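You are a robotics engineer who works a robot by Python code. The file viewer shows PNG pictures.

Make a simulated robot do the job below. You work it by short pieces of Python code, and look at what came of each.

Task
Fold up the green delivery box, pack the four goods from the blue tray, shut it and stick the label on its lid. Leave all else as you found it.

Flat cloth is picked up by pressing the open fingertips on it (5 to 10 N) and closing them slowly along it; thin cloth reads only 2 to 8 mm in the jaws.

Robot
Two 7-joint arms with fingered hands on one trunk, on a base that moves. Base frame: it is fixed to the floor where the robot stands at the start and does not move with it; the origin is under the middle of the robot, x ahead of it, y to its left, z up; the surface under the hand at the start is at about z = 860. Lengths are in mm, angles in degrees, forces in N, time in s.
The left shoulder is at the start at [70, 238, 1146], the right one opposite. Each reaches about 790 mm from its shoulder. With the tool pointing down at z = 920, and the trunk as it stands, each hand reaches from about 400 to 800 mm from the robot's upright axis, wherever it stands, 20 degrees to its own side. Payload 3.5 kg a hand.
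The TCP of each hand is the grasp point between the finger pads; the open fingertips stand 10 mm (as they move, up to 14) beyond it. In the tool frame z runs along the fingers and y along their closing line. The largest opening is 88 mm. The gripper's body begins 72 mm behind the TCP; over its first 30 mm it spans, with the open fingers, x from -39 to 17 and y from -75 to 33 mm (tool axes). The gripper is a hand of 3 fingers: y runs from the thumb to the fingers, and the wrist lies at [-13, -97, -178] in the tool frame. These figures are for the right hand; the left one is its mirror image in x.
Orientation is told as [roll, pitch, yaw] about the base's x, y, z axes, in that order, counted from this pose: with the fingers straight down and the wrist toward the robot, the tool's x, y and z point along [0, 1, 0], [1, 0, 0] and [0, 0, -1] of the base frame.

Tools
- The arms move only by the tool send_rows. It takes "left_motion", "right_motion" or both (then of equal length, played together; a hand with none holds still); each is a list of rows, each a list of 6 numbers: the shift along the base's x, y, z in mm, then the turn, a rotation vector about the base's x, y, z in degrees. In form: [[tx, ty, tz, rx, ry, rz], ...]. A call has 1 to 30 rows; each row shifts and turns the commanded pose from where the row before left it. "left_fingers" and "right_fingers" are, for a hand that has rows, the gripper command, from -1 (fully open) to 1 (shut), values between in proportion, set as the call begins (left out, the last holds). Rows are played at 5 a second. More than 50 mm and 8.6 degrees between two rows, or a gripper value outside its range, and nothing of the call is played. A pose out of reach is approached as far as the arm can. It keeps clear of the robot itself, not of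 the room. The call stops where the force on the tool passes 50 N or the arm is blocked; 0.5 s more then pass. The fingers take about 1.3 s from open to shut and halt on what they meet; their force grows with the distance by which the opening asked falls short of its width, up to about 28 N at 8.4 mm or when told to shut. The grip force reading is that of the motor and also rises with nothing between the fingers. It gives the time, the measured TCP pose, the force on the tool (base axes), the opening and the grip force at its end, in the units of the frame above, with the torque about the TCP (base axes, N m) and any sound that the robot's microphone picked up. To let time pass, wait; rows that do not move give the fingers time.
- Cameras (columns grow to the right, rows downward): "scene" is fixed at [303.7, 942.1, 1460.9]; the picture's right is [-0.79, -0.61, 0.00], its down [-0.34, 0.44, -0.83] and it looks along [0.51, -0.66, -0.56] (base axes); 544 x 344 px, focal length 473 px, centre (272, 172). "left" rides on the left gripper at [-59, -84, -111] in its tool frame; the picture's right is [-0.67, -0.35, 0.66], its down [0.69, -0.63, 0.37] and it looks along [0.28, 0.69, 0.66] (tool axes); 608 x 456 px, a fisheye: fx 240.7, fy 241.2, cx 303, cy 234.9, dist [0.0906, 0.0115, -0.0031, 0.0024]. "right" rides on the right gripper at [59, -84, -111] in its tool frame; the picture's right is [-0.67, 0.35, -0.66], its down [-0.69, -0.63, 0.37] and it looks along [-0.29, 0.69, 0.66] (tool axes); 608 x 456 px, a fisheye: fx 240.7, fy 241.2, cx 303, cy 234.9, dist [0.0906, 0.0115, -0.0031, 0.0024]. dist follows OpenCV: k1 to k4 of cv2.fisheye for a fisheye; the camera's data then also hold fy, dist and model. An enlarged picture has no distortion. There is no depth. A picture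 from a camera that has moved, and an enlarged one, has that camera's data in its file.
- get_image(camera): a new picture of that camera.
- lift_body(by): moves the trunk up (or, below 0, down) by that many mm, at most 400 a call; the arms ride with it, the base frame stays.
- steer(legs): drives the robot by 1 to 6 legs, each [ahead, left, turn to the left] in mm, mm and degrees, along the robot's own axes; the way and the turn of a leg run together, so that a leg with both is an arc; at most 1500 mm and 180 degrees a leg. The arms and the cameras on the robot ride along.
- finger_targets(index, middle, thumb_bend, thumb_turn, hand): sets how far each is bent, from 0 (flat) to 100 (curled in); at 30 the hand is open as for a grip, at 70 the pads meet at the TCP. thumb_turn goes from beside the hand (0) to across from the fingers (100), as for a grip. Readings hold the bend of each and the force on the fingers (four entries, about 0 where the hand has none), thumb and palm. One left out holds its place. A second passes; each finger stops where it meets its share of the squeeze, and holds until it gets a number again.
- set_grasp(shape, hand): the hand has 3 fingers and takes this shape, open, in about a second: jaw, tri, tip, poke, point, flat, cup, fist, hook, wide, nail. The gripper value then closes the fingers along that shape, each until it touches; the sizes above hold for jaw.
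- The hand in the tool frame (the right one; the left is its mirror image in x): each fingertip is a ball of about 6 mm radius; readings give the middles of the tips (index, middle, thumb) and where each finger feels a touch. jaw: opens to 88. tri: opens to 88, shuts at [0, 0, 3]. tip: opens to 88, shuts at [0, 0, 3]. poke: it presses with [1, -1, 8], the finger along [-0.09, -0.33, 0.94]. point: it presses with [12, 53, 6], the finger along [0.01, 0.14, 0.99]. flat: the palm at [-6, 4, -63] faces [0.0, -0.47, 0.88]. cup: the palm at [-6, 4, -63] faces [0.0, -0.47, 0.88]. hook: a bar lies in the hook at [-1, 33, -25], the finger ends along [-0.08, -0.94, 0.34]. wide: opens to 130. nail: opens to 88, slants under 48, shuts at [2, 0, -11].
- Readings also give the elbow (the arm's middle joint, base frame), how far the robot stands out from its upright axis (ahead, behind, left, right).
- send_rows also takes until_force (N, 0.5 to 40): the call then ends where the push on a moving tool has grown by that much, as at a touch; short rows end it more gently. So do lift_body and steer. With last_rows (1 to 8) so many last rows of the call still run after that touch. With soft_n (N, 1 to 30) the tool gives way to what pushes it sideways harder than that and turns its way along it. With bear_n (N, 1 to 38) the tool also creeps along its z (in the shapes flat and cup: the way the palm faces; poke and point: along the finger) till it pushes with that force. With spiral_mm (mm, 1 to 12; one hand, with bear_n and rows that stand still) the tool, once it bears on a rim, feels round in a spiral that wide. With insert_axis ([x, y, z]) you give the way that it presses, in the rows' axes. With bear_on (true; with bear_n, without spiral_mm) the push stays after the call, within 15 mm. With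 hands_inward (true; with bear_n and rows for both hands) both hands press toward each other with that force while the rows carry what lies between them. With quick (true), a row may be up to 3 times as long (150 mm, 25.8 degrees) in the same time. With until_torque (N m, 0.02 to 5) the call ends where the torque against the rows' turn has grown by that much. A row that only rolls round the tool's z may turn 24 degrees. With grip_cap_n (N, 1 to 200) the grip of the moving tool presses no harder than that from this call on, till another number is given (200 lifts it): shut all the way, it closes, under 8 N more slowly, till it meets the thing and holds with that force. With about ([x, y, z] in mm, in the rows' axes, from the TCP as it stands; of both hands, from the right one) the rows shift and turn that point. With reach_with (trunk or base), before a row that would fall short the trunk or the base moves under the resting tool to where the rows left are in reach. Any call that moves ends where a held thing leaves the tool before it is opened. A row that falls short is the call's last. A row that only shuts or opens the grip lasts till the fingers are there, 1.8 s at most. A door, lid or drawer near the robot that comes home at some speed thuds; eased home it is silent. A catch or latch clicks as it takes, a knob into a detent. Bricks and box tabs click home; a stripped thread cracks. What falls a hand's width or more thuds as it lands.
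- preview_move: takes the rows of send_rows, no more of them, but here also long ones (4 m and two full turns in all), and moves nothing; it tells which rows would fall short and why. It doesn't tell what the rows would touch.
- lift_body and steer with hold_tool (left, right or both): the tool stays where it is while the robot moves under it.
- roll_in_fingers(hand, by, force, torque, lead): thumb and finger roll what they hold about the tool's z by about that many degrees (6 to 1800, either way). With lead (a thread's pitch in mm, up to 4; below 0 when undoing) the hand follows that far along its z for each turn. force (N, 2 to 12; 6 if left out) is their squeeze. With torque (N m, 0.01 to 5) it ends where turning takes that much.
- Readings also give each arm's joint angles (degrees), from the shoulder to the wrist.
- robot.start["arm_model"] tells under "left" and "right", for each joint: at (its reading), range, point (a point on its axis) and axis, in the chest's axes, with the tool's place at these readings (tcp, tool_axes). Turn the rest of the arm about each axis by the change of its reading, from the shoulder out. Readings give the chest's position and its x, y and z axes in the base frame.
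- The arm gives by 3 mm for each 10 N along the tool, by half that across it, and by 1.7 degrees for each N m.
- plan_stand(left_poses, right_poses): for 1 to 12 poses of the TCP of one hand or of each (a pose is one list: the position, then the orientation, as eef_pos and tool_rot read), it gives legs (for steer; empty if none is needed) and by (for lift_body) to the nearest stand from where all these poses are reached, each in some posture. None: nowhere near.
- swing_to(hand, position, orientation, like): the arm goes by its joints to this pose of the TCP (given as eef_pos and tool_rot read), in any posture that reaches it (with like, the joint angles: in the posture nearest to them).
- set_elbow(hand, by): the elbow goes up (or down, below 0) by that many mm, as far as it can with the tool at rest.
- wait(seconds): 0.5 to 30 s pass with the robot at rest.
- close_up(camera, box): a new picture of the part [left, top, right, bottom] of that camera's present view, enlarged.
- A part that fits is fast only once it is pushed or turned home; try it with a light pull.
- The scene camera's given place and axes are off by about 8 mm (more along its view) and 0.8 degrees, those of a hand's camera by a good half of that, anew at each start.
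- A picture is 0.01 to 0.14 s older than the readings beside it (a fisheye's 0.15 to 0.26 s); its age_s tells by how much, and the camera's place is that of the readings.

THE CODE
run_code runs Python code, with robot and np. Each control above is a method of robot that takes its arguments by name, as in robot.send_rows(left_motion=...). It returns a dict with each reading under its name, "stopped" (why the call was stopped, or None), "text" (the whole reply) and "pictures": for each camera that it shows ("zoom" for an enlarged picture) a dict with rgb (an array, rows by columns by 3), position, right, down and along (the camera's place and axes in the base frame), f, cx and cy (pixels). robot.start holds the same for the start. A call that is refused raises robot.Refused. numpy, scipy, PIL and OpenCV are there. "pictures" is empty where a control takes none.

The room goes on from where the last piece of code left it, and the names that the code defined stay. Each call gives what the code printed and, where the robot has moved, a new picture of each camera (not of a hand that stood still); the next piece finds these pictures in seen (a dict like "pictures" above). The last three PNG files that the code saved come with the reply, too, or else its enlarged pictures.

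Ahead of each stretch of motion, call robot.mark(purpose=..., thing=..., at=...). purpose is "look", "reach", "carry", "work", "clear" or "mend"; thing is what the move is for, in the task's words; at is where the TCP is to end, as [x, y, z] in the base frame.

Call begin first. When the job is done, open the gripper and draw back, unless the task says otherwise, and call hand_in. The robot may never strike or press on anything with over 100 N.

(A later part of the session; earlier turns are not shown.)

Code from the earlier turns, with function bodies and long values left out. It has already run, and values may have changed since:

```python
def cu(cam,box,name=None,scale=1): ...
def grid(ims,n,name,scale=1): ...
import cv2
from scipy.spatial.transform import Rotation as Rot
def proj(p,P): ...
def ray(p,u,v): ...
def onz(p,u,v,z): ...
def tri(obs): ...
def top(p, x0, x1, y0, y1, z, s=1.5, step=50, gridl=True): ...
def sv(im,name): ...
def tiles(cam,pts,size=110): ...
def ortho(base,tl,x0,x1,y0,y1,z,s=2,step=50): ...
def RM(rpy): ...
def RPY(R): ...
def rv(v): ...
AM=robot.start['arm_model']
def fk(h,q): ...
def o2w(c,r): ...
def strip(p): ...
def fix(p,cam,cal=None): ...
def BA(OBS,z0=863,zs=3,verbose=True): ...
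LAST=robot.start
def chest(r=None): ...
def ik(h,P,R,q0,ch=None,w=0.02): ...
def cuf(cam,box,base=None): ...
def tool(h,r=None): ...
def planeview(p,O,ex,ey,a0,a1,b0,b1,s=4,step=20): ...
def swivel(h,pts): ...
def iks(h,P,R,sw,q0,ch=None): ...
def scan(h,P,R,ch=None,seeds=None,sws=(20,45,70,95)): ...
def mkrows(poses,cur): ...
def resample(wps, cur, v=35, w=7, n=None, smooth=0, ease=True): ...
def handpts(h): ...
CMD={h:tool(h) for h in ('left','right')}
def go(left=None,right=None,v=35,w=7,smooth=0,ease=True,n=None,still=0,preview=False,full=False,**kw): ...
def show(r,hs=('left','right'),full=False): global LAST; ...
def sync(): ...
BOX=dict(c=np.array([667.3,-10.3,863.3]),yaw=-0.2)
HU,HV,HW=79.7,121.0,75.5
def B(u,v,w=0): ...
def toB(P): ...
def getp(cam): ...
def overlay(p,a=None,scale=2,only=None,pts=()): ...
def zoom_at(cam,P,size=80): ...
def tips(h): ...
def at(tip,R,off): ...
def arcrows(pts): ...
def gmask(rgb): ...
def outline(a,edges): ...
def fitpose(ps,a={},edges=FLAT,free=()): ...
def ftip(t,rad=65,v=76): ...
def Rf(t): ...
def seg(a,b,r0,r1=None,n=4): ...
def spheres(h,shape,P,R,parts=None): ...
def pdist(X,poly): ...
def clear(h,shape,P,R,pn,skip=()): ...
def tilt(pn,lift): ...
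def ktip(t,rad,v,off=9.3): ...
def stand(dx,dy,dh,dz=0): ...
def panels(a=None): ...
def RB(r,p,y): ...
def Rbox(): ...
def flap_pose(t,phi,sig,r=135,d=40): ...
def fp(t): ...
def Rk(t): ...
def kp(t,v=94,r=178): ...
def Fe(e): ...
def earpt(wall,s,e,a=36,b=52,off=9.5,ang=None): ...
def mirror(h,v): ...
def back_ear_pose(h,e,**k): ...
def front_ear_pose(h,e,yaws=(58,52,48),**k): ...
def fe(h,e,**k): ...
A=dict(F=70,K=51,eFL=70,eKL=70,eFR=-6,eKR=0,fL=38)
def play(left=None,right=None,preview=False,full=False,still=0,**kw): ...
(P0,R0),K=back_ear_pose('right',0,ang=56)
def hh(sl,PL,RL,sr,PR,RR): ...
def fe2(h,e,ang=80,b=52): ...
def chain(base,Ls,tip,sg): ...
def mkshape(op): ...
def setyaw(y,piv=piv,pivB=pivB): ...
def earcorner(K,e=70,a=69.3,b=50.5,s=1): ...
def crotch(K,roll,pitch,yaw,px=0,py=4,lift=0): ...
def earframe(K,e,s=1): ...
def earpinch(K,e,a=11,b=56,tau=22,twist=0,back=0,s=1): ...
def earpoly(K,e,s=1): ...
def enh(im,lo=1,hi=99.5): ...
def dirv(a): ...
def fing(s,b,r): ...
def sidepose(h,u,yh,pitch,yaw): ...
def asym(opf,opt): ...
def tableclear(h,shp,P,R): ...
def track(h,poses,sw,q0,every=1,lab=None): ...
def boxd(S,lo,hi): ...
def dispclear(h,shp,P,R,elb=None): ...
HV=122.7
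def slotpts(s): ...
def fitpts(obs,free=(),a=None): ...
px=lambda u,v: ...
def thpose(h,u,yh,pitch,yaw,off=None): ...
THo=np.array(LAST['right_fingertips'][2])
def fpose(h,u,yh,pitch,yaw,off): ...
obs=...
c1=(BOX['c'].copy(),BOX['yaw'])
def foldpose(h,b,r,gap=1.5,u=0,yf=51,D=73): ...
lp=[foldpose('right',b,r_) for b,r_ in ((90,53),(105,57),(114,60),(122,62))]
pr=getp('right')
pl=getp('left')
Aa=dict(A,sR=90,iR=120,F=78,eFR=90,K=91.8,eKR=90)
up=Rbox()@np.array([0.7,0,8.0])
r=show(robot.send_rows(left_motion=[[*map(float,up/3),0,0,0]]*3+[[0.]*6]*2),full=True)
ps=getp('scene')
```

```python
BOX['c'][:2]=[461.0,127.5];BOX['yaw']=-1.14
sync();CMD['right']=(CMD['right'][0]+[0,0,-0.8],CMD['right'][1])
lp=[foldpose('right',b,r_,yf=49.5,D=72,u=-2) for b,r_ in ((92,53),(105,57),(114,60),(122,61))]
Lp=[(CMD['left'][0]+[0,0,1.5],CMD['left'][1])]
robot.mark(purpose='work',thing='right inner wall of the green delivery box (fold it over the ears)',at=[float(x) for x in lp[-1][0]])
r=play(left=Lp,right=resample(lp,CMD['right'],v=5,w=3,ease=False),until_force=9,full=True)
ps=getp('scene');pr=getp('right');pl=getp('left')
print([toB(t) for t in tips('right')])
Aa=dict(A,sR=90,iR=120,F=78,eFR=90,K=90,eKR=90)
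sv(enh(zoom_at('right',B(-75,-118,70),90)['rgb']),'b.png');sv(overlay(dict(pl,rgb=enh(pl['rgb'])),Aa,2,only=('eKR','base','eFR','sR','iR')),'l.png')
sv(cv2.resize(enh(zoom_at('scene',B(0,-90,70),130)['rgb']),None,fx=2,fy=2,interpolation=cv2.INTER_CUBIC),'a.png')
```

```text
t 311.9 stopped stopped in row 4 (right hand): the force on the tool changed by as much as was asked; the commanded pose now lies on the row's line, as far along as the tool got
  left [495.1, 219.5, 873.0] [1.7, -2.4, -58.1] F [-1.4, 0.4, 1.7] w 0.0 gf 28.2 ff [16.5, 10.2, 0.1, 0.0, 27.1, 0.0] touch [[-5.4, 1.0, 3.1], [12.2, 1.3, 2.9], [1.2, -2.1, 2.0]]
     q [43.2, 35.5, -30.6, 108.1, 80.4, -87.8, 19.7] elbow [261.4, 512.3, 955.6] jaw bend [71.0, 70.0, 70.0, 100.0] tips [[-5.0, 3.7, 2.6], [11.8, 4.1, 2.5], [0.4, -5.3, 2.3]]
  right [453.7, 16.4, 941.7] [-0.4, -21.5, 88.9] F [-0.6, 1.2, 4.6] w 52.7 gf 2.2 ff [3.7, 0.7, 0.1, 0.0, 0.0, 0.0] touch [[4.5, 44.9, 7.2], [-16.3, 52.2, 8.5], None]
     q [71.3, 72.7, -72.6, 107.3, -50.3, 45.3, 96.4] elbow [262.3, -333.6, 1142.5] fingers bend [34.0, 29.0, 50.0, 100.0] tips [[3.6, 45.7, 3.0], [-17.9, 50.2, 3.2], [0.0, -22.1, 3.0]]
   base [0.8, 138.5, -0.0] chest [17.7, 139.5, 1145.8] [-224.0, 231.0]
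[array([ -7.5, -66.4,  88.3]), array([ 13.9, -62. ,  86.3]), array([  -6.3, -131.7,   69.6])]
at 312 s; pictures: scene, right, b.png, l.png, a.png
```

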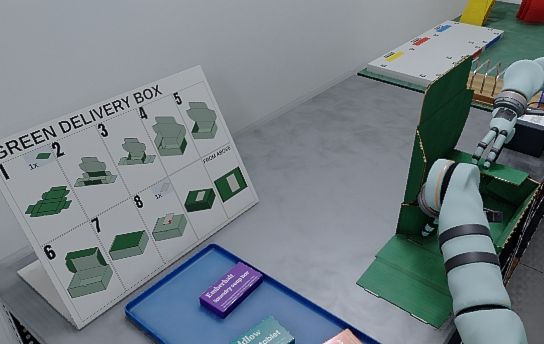

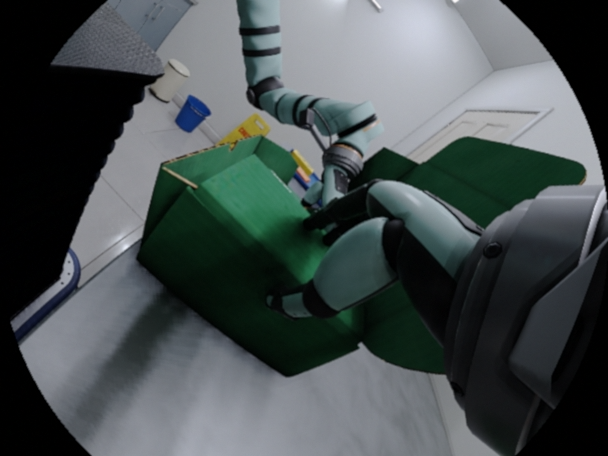

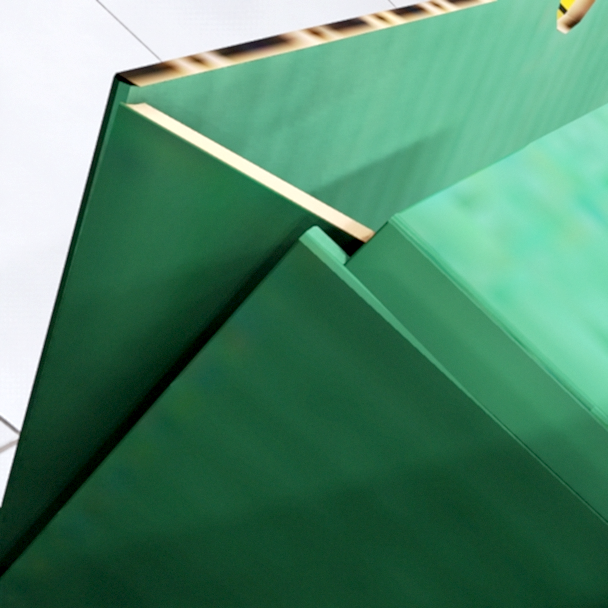

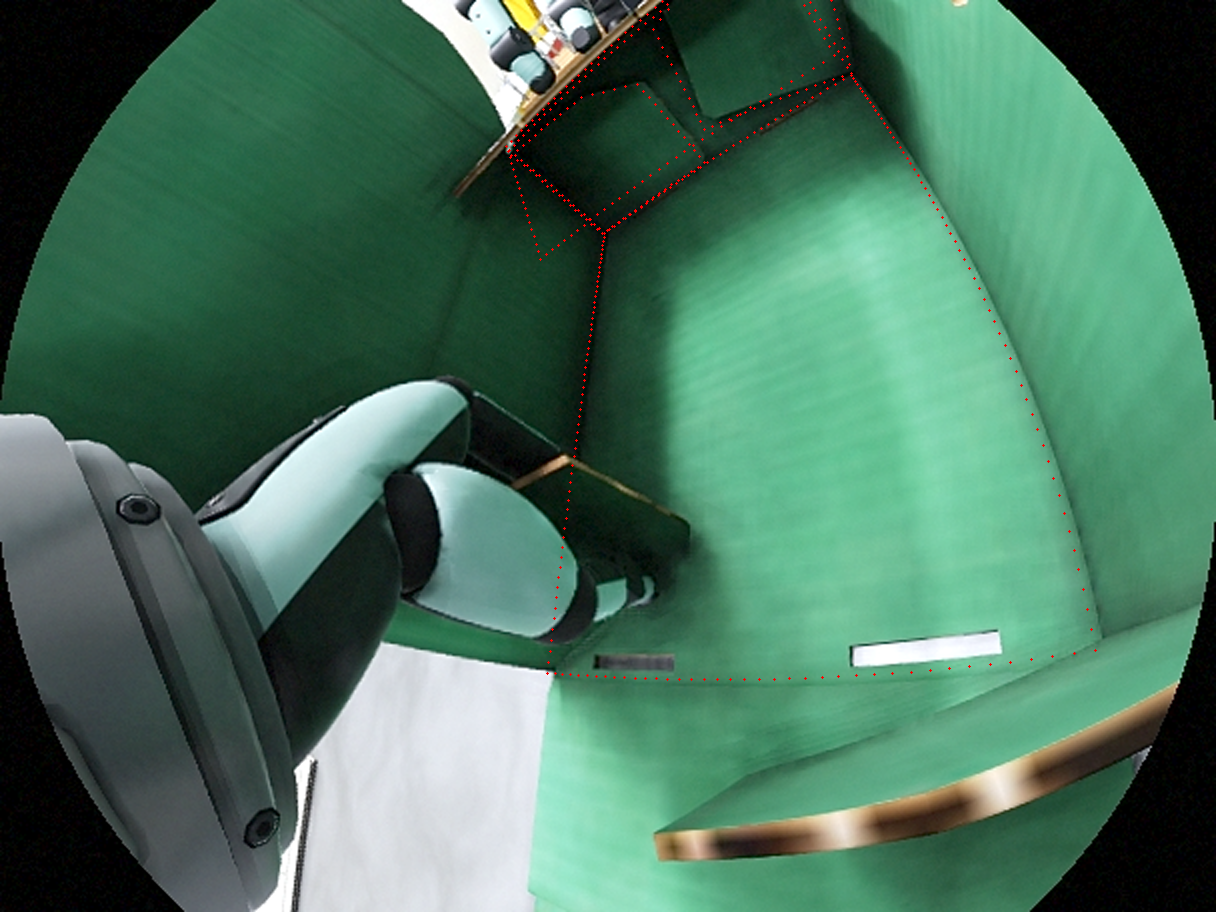

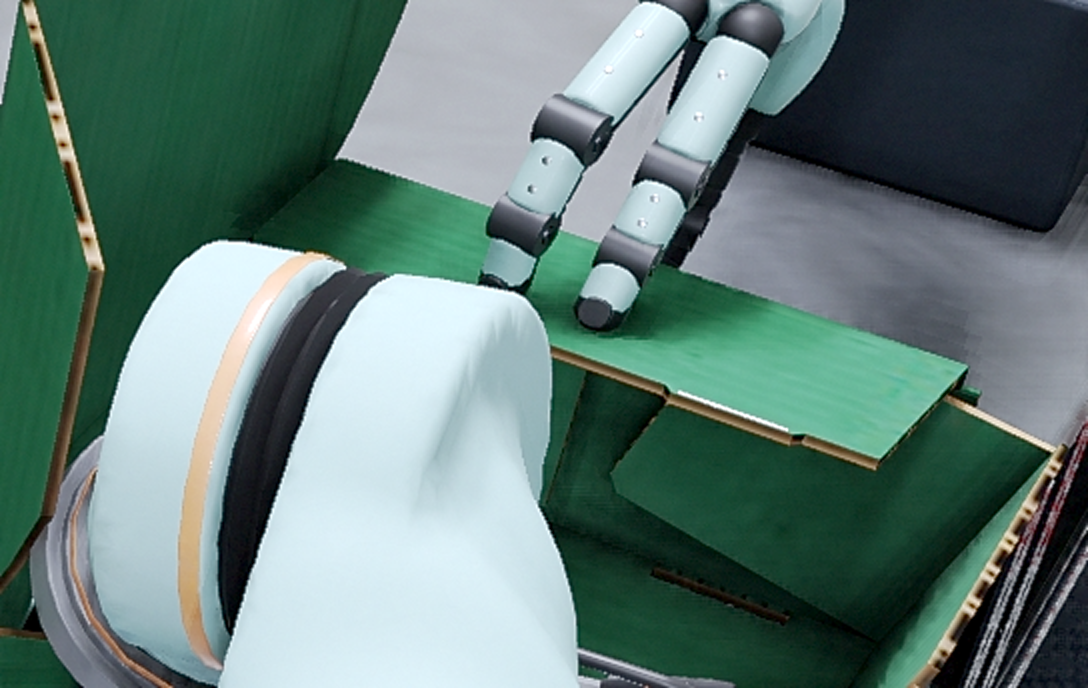

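```python
sync()
def frontF(p,uv):
    best=min(np.arange(60,95,.25),key=lambda F:np.linalg.norm(proj(p,panels(dict(A,F=F))['F'][3])-uv));return best
PR,RR=CMD['right']
lp=[(PR+[0,0,-4],RR),(PR+[0,0,-8],RR)]
robot.mark(purpose='work',thing='right inner wall of the green delivery box (fold it over the ears)',at=[float(x) for x in lp[-1][0]])
r=play(right=lp,still=2,full=True);show(r,('left',))
print([toB(t) for t in tips('right')])
pl=getp('left')
sv(enh(zoom_at('right',B(-75,-118,70),90)['rgb']),'b.png');sv(overlay(dict(pl,rgb=enh(pl['rgb'])),None,2),'l.png')
sv(cv2.resize(enh(zoom_at('scene',B(0,-90,70),130)['rgb']),None,fx=2,fy=2,interpolation=cv2.INTER_CUBIC),'a.png')
```

```text
t 313.2 stopped None
  right [454.6, 13.7, 936.4] [-0.9, -22.0, 89.1] F [-2.7, -1.5, 9.4] w 58.2 gf 4.8 ff [0.6, 8.8, 0.0, 0.0, 0.0, 0.0] touch [[5.5, 50.0, 5.8], [-20.2, 52.9, 6.9], None]
     q [70.0, 72.5, -72.1, 106.9, -49.8, 45.0, 94.7] elbow [262.6, -338.1, 1138.4] fingers bend [29.0, 29.0, 57.0, 100.0] tips [[5.4, 52.6, 1.0], [-21.9, 50.1, 0.7], [0.0, -22.1, 3.0]]
   base [0.9, 138.5, -0.0] chest [17.5, 137.6, 1145.6] [-224.0, 231.0]
t 313.2 stopped None
  left [495.2, 219.3, 873.0] [1.6, -2.5, -58.1] F [1.6, 1.2, 1.1] w 0.0 gf 27.6 ff [16.7, 9.9, 0.1, 0.0, 27.1, 0.0] touch [[-5.7, 1.0, 2.7], [12.0, 1.2, 2.4], [1.4, -2.7, 1.4]]
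[array([ -7.9, -63.1,  87.4]), array([ 19.1, -65.5,  83.4]), array([  -5.2, -134.3,   64.1])]
at 313 s; pictures: scene, right, b.png, l.png, a.png
```

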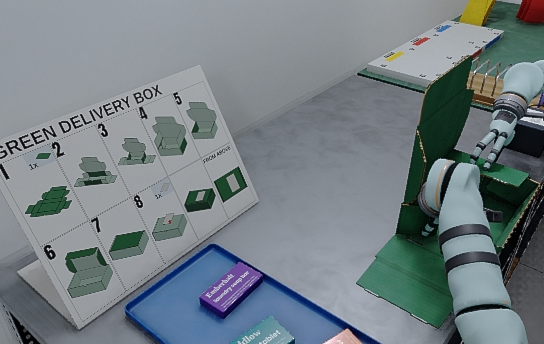

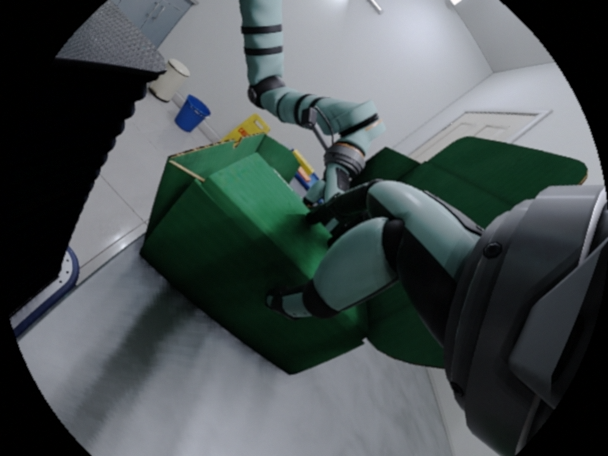

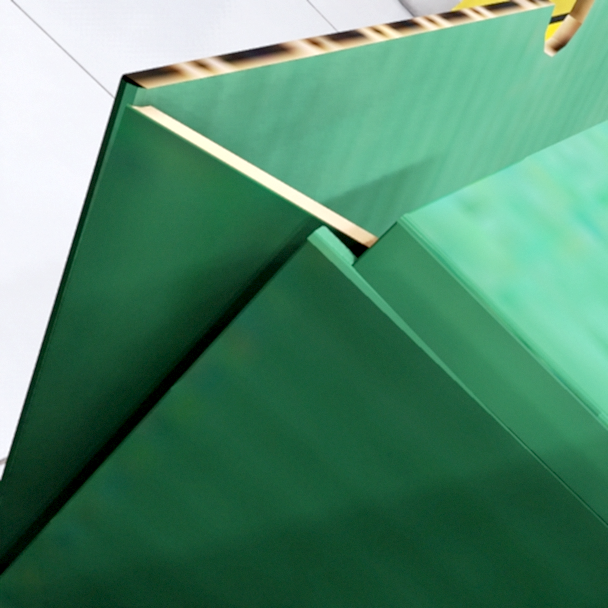

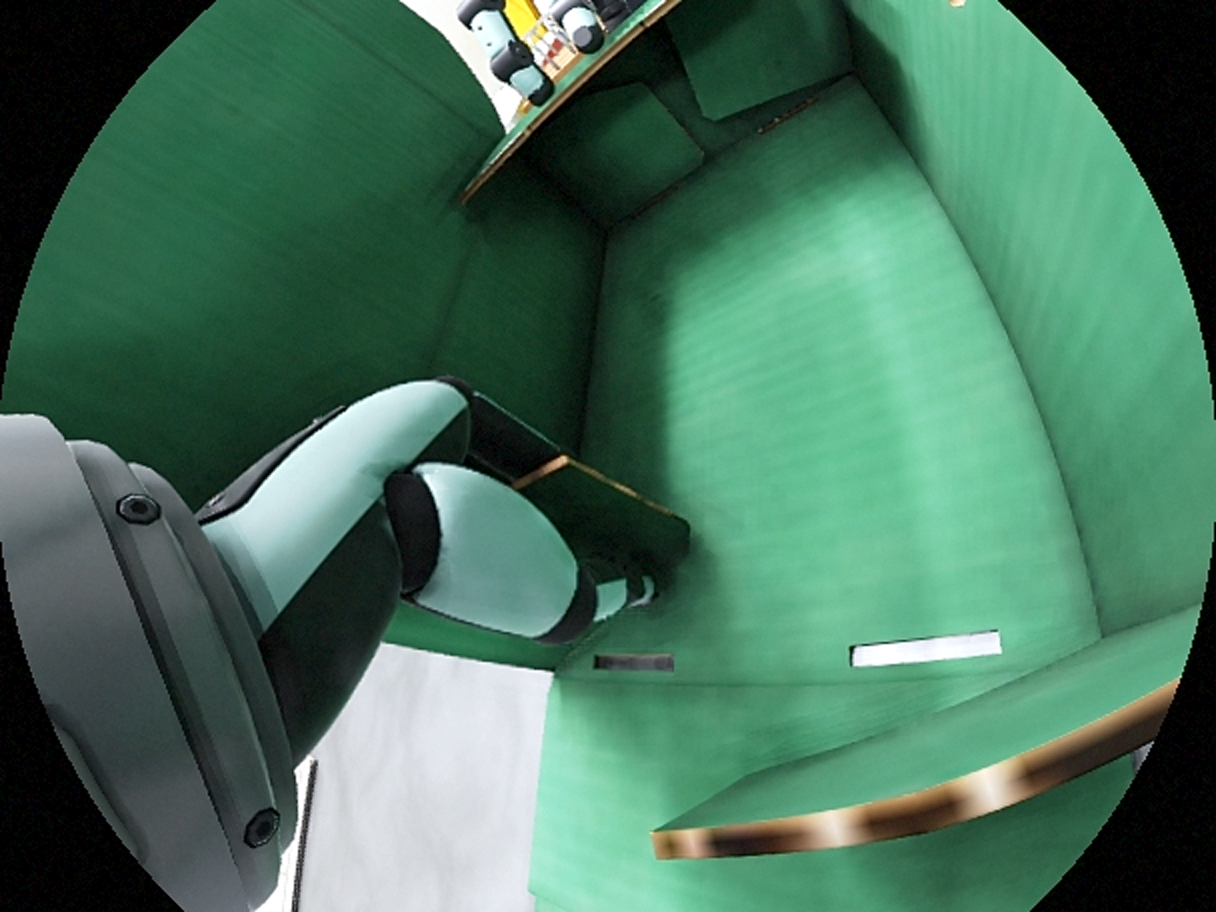

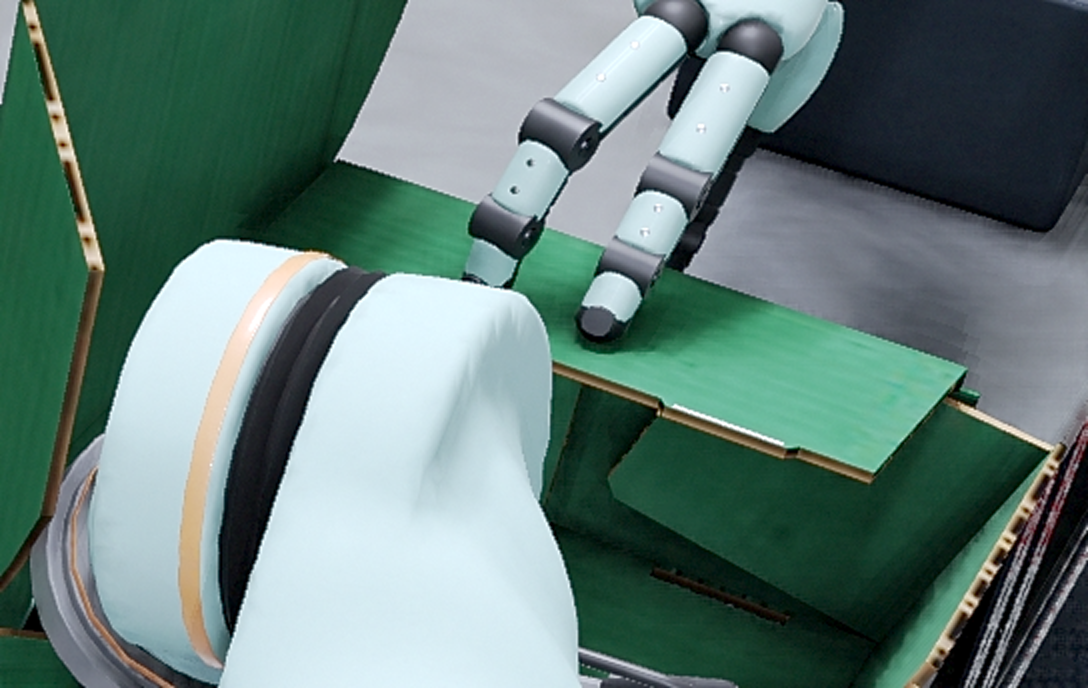

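```python
ps=getp('scene');pl=getp('left');pr=getp('right')
obs=[(pl,lambda a:B(-59,116.5),px(1001,642)),(pl,lambda a:B(-25.5,116.5),px(851,657)),(pl,lambda a:B(25.5,116.5),px(674,662)),(pl,lambda a:B(59,116.5),px(594,661)),(pl,lambda a:B(-59,-116.5),px(818,100)),(pl,lambda a:B(-25.5,-116.5),px(758,133))]
_=fitpts(obs)
sv(overlay(pr,dict(A,sR=90,iR=93,F=74,eFR=95,K=91,eKR=90),2,only=('sR','iR','base','F','eFR')),'r.png')
FO=np.array([-2,49.5,3.]);TO=np.array([0,-22.,3])
def xpose(h,f,pitch,yaw,roll=0):
    sg=1 if h=='left' else -1
    return at(B(f[0],sg*f[1],f[2]),RB(-sg*roll,pitch,-sg*yaw),mirror(h,FO))
XP=[((-8,66,91),-12,86),((-36,67,91),-3,66),((-59,68,91),-2,44),((-60,68,91),-10,36),((-59,68,92),-25,35),((-34,68,92),-25,35),((-33,66,80),-18,37),((-33,63,66),-9,38),((-32,64,55),-3,38),((-27,73,47),0,30),((-26,84,40),2,20),((-48,85,40),2,40),((-48,86,39),2,90)]
for dz in (0,100):
  ch=stand(0,0,0,dz);q=np.array(LAST['right_joint angles'])
  for f,p,y in XP:
    P,R=xpose('right',f,p,y);q,err,pts=iks('right',P,R,85,q,ch)
    print(dz,f,'thumb',toB(P+R@TO),'q',q.round(),round(err,1))
```

```text
pose [458.52, 129.05, -1.06] res [0.0, -0.9, -0.6, -0.5, 0.3, 0.6, -0.4, 0.8, 1.0, 0.1, 1.0, 1.6]
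0 (-8, 66, 91) thumb [ -17.4 -136.5   83.8] q [ 66.  65. -55. 107. -85.  68. 126.] 0.0
0 (-36, 67, 91) thumb [ -69.1 -130.3   95. ] q [  65.   69.  -53.  126. -110.   69.  169.] 0.0
0 (-59, 68, 91) thumb [-113.3 -114.2   96.3] q [  41.   41.  -21.  139. -161.  122.  172.] 0.1
0 (-60, 68, 91) thumb [-120.3 -106.3   86.3] q [  30.   38.  -15.  144. -164.  115.  172.] 18.2
0 (-59, 68, 92) thumb [-116.9 -103.1   69. ] q [  17.   33.  -13.  144. -164.   92.  172.] 24.2
0 (-34, 68, 92) thumb [ -91.9 -103.1   69. ] q [  17.   33.  -13.  144. -164.   90.  172.] 13.3
0 (-33, 66, 80) thumb [ -91.5 -104.5   65.4] q [  23.   36.  -15.  141. -164.   98.  172.] 10.9
0 (-33, 63, 66) thumb [ -91.9 -103.4   62.6] q [  31.   38.  -20.  137. -164.  108.  172.] 10.9
0 (-32, 64, 55) thumb [ -90.9 -104.4   59. ] q [  36.   38.  -23.  133. -164.  114.  172.] 10.4
0 (-27, 73, 47) thumb [ -90.7 -104.6   54.8] q [  35.   38.  -21.  131. -164.  117.  172.] 27.0
0 (-26, 84, 40) thumb [ -93.9 -104.    50.2] q [  33.   36.  -17.  129. -164.  119.  172.] 48.8
0 (-48, 85, 40) thumb [-105.  -127.    50.2] q [  35.   42.  -24.  135. -164.  117.  172.] 1.4
0 (-48, 86, 39) thumb [ -52.5 -156.7   49.2] q [  65.   64.  -57.  114. -102.   79.  131.] 0.0
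100 (-8, 66, 91) thumb [ -17.4 -136.5   83.8] q [ 57.  59. -59. 101. -89.  61. 121.] 0.0
100 (-36, 67, 91) thumb [ -69.1 -130.3   95. ] q [  55.   64.  -59.  121. -119.   60.  169.] 0.0
100 (-59, 68, 91) thumb [-113.3 -114.2   96.3] q [  27.   41.  -29.  134. -164.  101.  172.] 2.2
100 (-60, 68, 91) thumb [-120.3 -106.3   86.3] q [  15.   37.  -23.  136. -164.   89.  172.] 19.5
100 (-59, 68, 92) thumb [-116.9 -103.1   69. ] q [  -1.   32.  -20.  137. -164.   65.  169.] 12.4
100 (-34, 68, 92) thumb [ -91.9 -103.1   69. ] q [   5.   33.  -21.  133. -164.   65.  172.] 9.6
100 (-33, 66, 80) thumb [ -91.5 -104.5   65.4] q [  11.   35.  -23.  132. -164.   75.  172.] 9.6
100 (-33, 63, 66) thumb [ -91.9 -103.4   62.6] q [  19.   37.  -27.  129. -164.   86.  172.] 11.9
100 (-32, 64, 55) thumb [ -90.9 -104.4   59. ] q [  24.   37.  -29.  126. -164.   92.  172.] 12.8
100 (-27, 73, 47) thumb [ -90.7 -104.6   54.8] q [  23.   35.  -26.  123. -164.   96.  172.] 28.3
100 (-26, 84, 40) thumb [ -93.9 -104.    50.2] q [  19.   33.  -22.  121. -164.   97.  172.] 48.0
100 (-48, 85, 40) thumb [-105.  -127.    50.2] q [  24.   41.  -31.  127. -164.   96.  172.] 5.9
100 (-48, 86, 39) thumb [ -52.5 -156.7   49.2] q [  56.   58.  -63.  107. -108.   70.  128.] 0.0
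at 313 s; pictures: r.png
```

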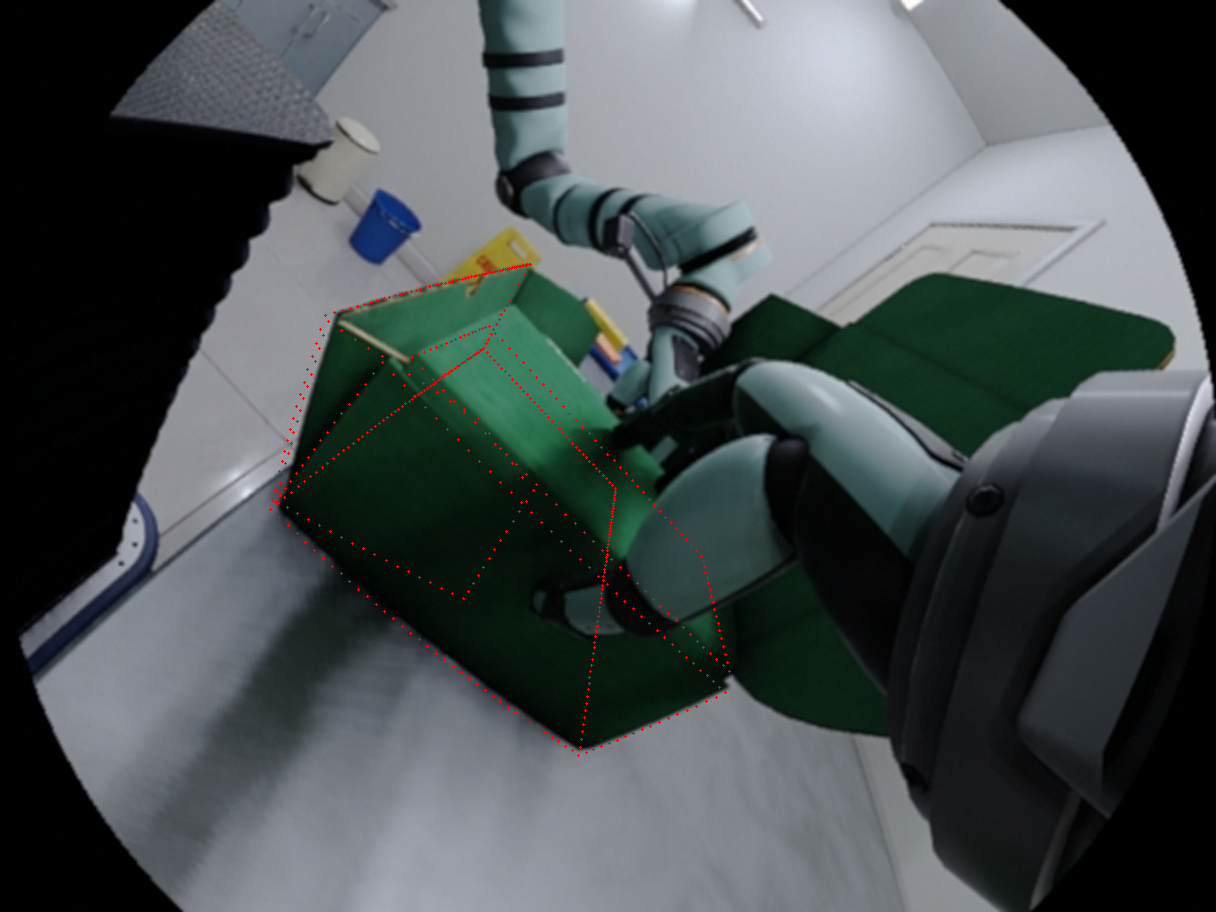

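```python
import types,dis
print(R0)
used={}
def names(co):
    s={i.argval for i in dis.get_instructions(co) if i.opname=='LOAD_GLOBAL'}
    for c_ in co.co_consts:
        if isinstance(c_,types.CodeType): s|=names(c_)
    return s
for n,f in list(globals().items()):
    if isinstance(f,types.FunctionType) and f.__globals__ is globals():
        for g in names(f.__code__):
            if g in globals() and not isinstance(globals()[g],(types.FunctionType,types.ModuleType,type)): used.setdefault(g,[]).append(n)
print(used)
```

```text
[[ 0.   1.  -0.1]
 [ 1.  -0.   0.1]
 [ 0.1 -0.1 -1. ]]
{'robot': ['cu', 'tiles', 'cuf', 'go', 'getp', 'zoom_at', 'play'], 'R0': ['RM', 'RPY'], 'AM': ['fk', 'ik', 'iks'], 'CAL': ['fix', 'BA'], 'LAST': ['chest', 'tool', 'tips', 'stand'], 'qA': ['scan'], 'CMD': ['go', 'sync', 'play'], 'BOX': ['B', 'toB', 'panels', 'fitpose', 'tilt', 'RB', 'Rbox', 'setyaw', 'fitpts'], 'HU': ['panels', 'ftip', 'ktip', '_panels', 'flap_pose', 'earpt', 'earcorner', 'earpinch', 'earpoly'], 'SH': ['spheres'], 'BODY': ['spheres'], 'HV': ['_panels'], 'HW': ['_panels'], 'PP': ['fp'], 'IF': ['kp'], 'THo': ['thpose'], 'A': ['frontF'], 'FO': ['xpose']}
at 313 s; pictures: none, as the robot has not moved
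```

```python
R0=np.array([[0,1,0],[1,0,0],[0,0,-1.]])
def RM(rpy,_R=np.array([[0,1,0],[1,0,0],[0,0,-1.]])): return Rot.from_euler('xyz',rpy,degrees=True).as_matrix()@_R
def RPY(R,_R=np.array([[0,1,0],[1,0,0],[0,0,-1.]])): return Rot.from_matrix(R@_R.T).as_euler('xyz',degrees=True)
sync()
print(LAST['text'][-900:])
for h in ('left','right'):
    print(h,toB(tool(h)[0]),[toB(t) for t in tips(h)])
    p_,R_,_,_=fk(h,np.array(LAST[h+'_joint angles']));c_,C_=chest();print('  fk',C_@p_+c_,RPY(C_@R_))
PR,RR=tool('right');print('touch',toB(PR+RR@[-20.2,52.9,6.9]))
sv(overlay(pl,None,2,pts=list(tips('right'))+list(tips('left'))),'l.png')
zs=zoom_at('scene',B(0,-90,70),130);sv(overlay(dict(zs,rgb=enh(zs['rgb'])),dict(A,sR=90,iR=93,F=74,eFR=98,K=91,eKR=90),2,only=('sR','iR','F','eFR'),pts=list(tips('right'))),'a.png')
```

```text
, 956.2]
right_eef_pos: [454.6, 13.7, 936.4]
right_tool_rot: [-0.9, -22.0, 89.1]
right_ft_force: [-2.7, -1.5, 9.4]
right_mean force: [-1.95, -1.73, 9.0]
right_torque: [0.5, -0.2, 0.06]
right_gripper_width: 58.2
right_gripper_force: 4.8
right_shape: fingers
right_bend: [29.0, 29.0, 57.0, 100.0]
right_finger forces: [0.6, 8.8, 0.0, 0.0, 0.0, 0.0]
right_fingertips: [[5.4, 52.6, 1.0], [-21.9, 50.1, 0.7], [0.0, -22.1, 3.0]]
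right_touch: [[5.5, 50.0, 5.8], [-20.2, 52.9, 6.9], -]
right_joint angles: [70.0, 72.5, -72.1, 106.9, -49.8, 45.0, 94.7]
right_elbow: [262.6, -338.1, 1138.4]
right joints allow a turn about the tool's z of: [30.0, -360.0]
trunk travel left (down, up): [-224.0, 231.0]
robot x, y, heading: [0.9, 138.5, -0.0]
stands out: [530.0, 230.0, 447.0, 546.0]
chest position: [17.5, 137.6, 1145.6]
chest axes: [[0.9897, 0.0002, -0.1431], [-0.0002, 1.0, 0.0005], [0.1431, -0.0005, 0.9897]]
left [35.  90.9  9.7] [array([32.9, 85. ,  7.1]), array([47.2, 93.9,  7.7]), array([32.6, 95.5,  7.2])]
  fk [492.  219.8 875.9] [  1.8  -2.5 -58. ]
right [  -1.8 -115.4   73.1] [array([ -7.3, -66.2,  91.8]), array([ 20. , -68.8,  91.5]), array([  -1.7, -134.8,   62. ])]
  fk [451.3  14.3 938.2] [ -1.1 -22.   89.1]
touch [ 18.4 -63.8  86.8]
at 313 s; pictures: l.png, a.png
```

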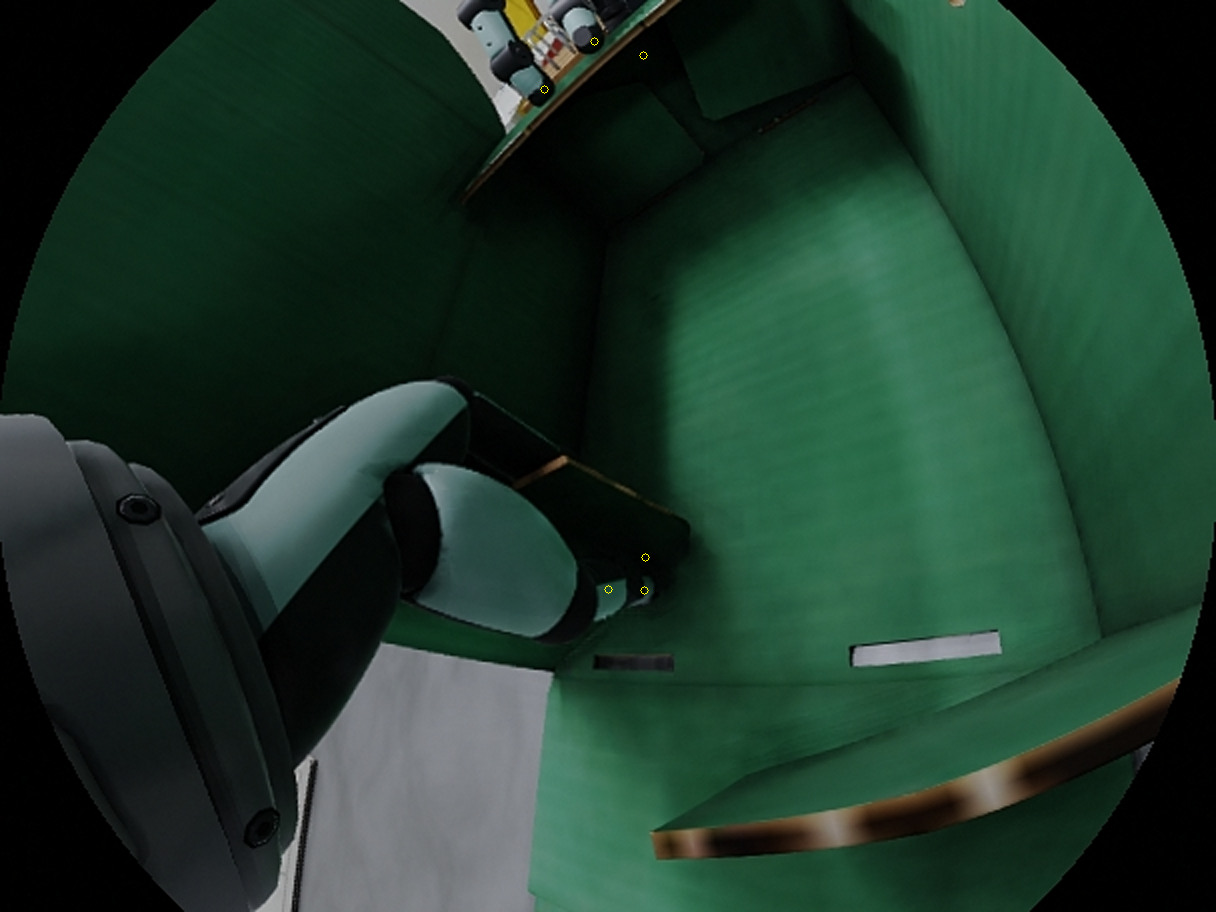

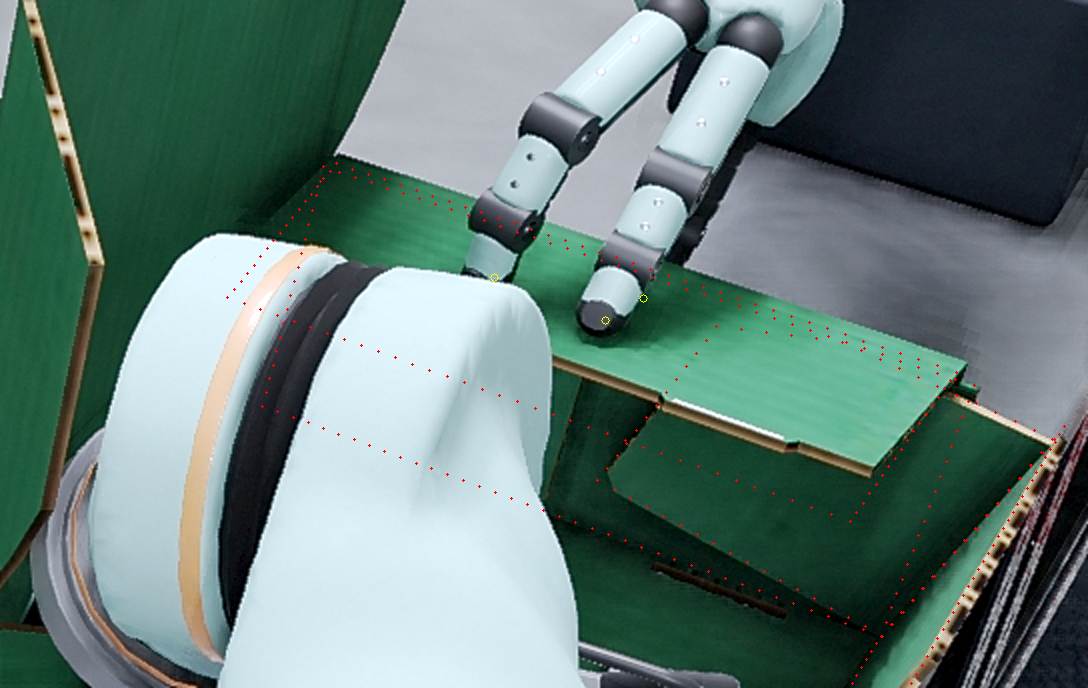

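```python
BOX['c'][:2]=[460.0,128.3];BOX['yaw']=-1.1
XP=[((-8,66,94),-16,86),((-36,67,94),-6,66),((-59,68,94),-4,46),((-59,68,94),-26,36),((-34,68,94),-26,36),((-33,63,70),-12,39),((-32,64,55),-3,39),((-27,73,47),0,31),((-26,84,40),2,21),((-48,85,40),2,42),((-48,86,39),2,90)]
def scanA(h,poses,q0,ch,sws=(40,60,80,100,115,130,145)):
    for P,R in poses:
        row=[]
        for sw in sws:
            best=None
            for qq in (q0,np.array([40,60,-40,125,-130,80,150.]),np.array([70,90,-80,125,-90,50,160.])):
                q,err,pts=iks(h,P,R,sw,qq,ch)
                ok=err<1 and abs(swivel(h,pts)-sw)<8 and q[5]*q0[5]>0
                if ok: best=q;break
            row.append('   --      ' if best is None else '%3d/%4d/%3d'%(best[3],best[4],best[6]))
        print(toB(P).round(),RPY(R).round(),' | '.join(row))
q0=np.array(LAST['right_joint angles'])
for dxyz in ((0,0,0),(0,0,100),(-70,0,0),(0,80,0)):
    print(dxyz);scanA('right',[xpose('right',*p) for p in XP[1:10]],q0,stand(dxyz[0],dxyz[1],0,dxyz[2]))
```

```text
(0, 0, 0)
[ -58. -111.   92.] [-0. -6. 65.] 130/-148/138 | 130/-131/154 | 131/-119/167 |    --       |    --       |    --       |    --      
[ -95. -102.   94.] [ 0. -4. 45.]    --       |    --       |    --       |    --       |    --       |    --       |    --      
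[-97. -93.  75.] [  0. -26.  35.]    --       |    --       |    --       |    --       |    --       |    --       |    --      
[-72. -93.  75.] [  0. -26.  35.]    --       |    --       |    --       |    --       |    --       |    --       |    --      
[-72. -92.  63.] [ -0. -12.  38.]    --       |    --       |    --       |    --       |    --       |    --       |    --      
[-72. -94.  55.] [-0. -3. 38.]    --       |    --       |    --       |    --       |    --       |    --       |    --      
[-70. -97.  50.] [ 0.  0. 30.]    --       |    --       |    --       |    --       |    --       |    --       |    --      
[ -73. -100.   45.] [ 0.  2. 20.]    --       |    --       |    --       |    --       |    --       |    --       |    --      
[ -86. -117.   45.] [-0.  2. 41.]    --       |    --       |    --       |    --       |    --       |    --       |    --      
(0, 0, 100)
[ -58. -111.   92.] [-0. -6. 65.] 124/-150/132 | 124/-137/149 | 125/-129/166 |    --       |    --       |    --       |    --      
[ -95. -102.   94.] [ 0. -4. 45.]    --       |    --       |    --       |    --       |    --       |    --       |    --      
[-97. -93.  75.] [  0. -26.  35.]    --       |    --       |    --       |    --       |    --       |    --       |    --      
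[-72. -93.  75.] [  0. -26.  35.]    --       |    --       |    --       |    --       |    --       |    --       |    --      
[-72. -92.  63.] [ -0. -12.  38.]    --       |    --       |    --       |    --       |    --       |    --       |    --      
[-72. -94.  55.] [-0. -3. 38.]    --       |    --       |    --       |    --       |    --       |    --       |    --      
[-70. -97.  50.] [ 0.  0. 30.]    --       |    --       |    --       |    --       |    --       |    --       |    --      
[ -73. -100.   45.] [ 0.  2. 20.]    --       |    --       |    --       |    --       |    --       |    --       |    --      
[ -86. -117.   45.] [-0.  2. 41.]    --       |    --       |    --       |    --       |    --       |    --       |    --      
(-70, 0, 0)
[ -58. -111.   92.] [-0. -6. 65.] 114/-145/132 | 114/-127/146 | 115/-111/157 | 116/ -96/163 | 116/ -81/163 | 115/ -48/143 | 115/   1/ 97
[ -95. -102.   94.] [ 0. -4. 45.] 129/-163/159 | 130/-153/171 |    --       |    --       |    --       |    --       |    --      
[-97. -93.  75.] [  0. -26.  35.]    --       |    --       |    --       |    --       |    --       |    --       |    --      
[-72. -93.  75.] [  0. -26.  35.]    --       |    --       |    --       |    --       |    --       |    --       |    --      
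[-72. -92.  63.] [ -0. -12.  38.]    --       |    --       |    --       |    --       |    --       |    --       |    --      
[-72. -94.  55.] [-0. -3. 38.]    --       |    --       |    --       |    --       |    --       |    --       |    --      
[-70. -97.  50.] [ 0.  0. 30.]    --       |    --       |    --       |    --       |    --       |    --       |    --      
[ -73. -100.   45.] [ 0.  2. 20.]    --       |    --       |    --       |    --       |    --       |    --       |    --      
[ -86. -117.   45.] [-0.  2. 41.]    --       | 125/-158/171 |    --       |    --       |    --       |    --       |    --      
(0, 80, 0)
[ -58. -111.   92.] [-0. -6. 65.] 128/-137/127 | 128/-120/138 | 128/-105/147 | 129/ -89/151 | 130/ -74/147 | 129/ -58/136 |    --      
[ -95. -102.   94.] [ 0. -4. 45.] 143/-158/147 | 143/-141/167 |    --       |    --       |    --       |    --       |    --      
[-97. -93.  75.] [  0. -26.  35.]    --       |    --       |    --       |    --       |    --       |    --       |    --      
[-72. -93.  75.] [  0. -26.  35.]    --       |    --       |    --       |    --       |    --       |    --       |    --      
[-72. -92.  63.] [ -0. -12.  38.] 142/-162/156 | 142/-154/171 |    --       |    --       |    --       |    --       |    --      
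[-72. -94.  55.] [-0. -3. 38.] 139/-163/158 | 140/-155/171 |    --       |    --       |    --       |    --       |    --      
[-70. -97.  50.] [ 0.  0. 30.]    --       |    --       |    --       |    --       |    --       |    --       |    --      
[ -73. -100.   45.] [ 0.  2. 20.]    --       |    --       |    --       |    --       |    --       |    --       |    --      
[ -86. -117.   45.] [-0.  2. 41.] 139/-163/147 | 139/-150/165 |    --       |    --       |    --       |    --       |    --
at 313 s; pictures: none, as the robot has not moved
```

```python
XS=[xpose('right',*p) for p in XP]
qL=np.array(LAST['left_joint angles']);PL,RL=tool('left')
rgs=np.array(AM['right']['range'])
def feas(h,poses,q0,ch,sws=(50,70,90,110,130)):
    q=np.array(q0,float);out=[]
    for P,R in poses:
        best=None
        for sw in sws:
            qq,err,pts=iks(h,P,R,sw,q,ch)
            m=np.minimum(qq-rgs[:,0],rgs[:,1]-qq).min()
            if err<1 and qq[5]*q0[5]>0 and (best is None or m>best[0]): best=(m,qq,sw)
        if best is None: out.append(-1)
        else: out.append(round(best[0]));q=best[1]
    return out
for st in ((-60,120,0,0),(-60,180,0,0),(0,180,0,60),(-120,100,0,0),(-150,0,0,0),(0,0,-20,0),(0,0,-30,0),(0,60,-20,0),(-40,80,-15,0),(-40,120,-15,0)):
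    ch=stand(*st);print(st,feas('right',XS,q0,ch),'left',feas('left',[(PL,RL)],qL,ch))
```

```text
(-60, 120, 0, 0) [56, 32, 15, 7, 9, 14, 12, 4, -1, 14, 47] left [56]
(-60, 180, 0, 0) [64, 38, 20, 13, 17, 20, 20, 12, 3, 21, 53] left [47]
(0, 180, 0, 60) [52, 28, 11, 9, 13, 14, 15, 8, 0, 17, 42] left [47]
(-120, 100, 0, 0) [69, 45, 21, 5, 6, 13, 13, 5, -1, 14, 62] left [52]
(-150, 0, 0, 0) [64, 32, 11, -1, 0, 1, 4, -1, -1, 6, 68] left [57]
(0, 0, -20, 0) [55, 28, 5, -1, -1, -1, -1, -1, -1, 0, 48] left [19]
(0, 0, -30, 0) [51, 35, -1, -1, -1, -1, -1, -1, -1, -1, 52] left [13]
(0, 60, -20, 0) [57, 33, 13, 0, 0, 3, 5, -1, -1, 7, 49] left [21]
(-40, 80, -15, 0) [65, 37, -1, -1, -1, -1, -1, -1, -1, -1, 55] left [36]
(-40, 120, -15, 0) [68, 41, 21, 7, 8, 14, 13, 5, -1, 14, 57] left [39]
at 313 s; pictures: none, as the robot has not moved
```

```python
print('FO',FO,'THo',THo,'HU,HV,HW',HU,HV,HW)
ps=getp('scene');pl=getp('left');pr=getp('right')
sv(cv2.resize(ps['rgb'],None,fx=2,fy=2,interpolation=cv2.INTER_CUBIC),'a.png')
sv(cv2.resize(pl['rgb'],None,fx=2,fy=2,interpolation=cv2.INTER_CUBIC),'b.png')
sv(cv2.resize(pr['rgb'],None,fx=2,fy=2,interpolation=cv2.INTER_CUBIC),'c.png')
```

```text
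FO [-2.  49.5  3. ] THo [  3.1 -14.8  -1.5] HU,HV,HW 79.7 122.7 75.5
at 313 s; pictures: a.png, b.png, c.png
```

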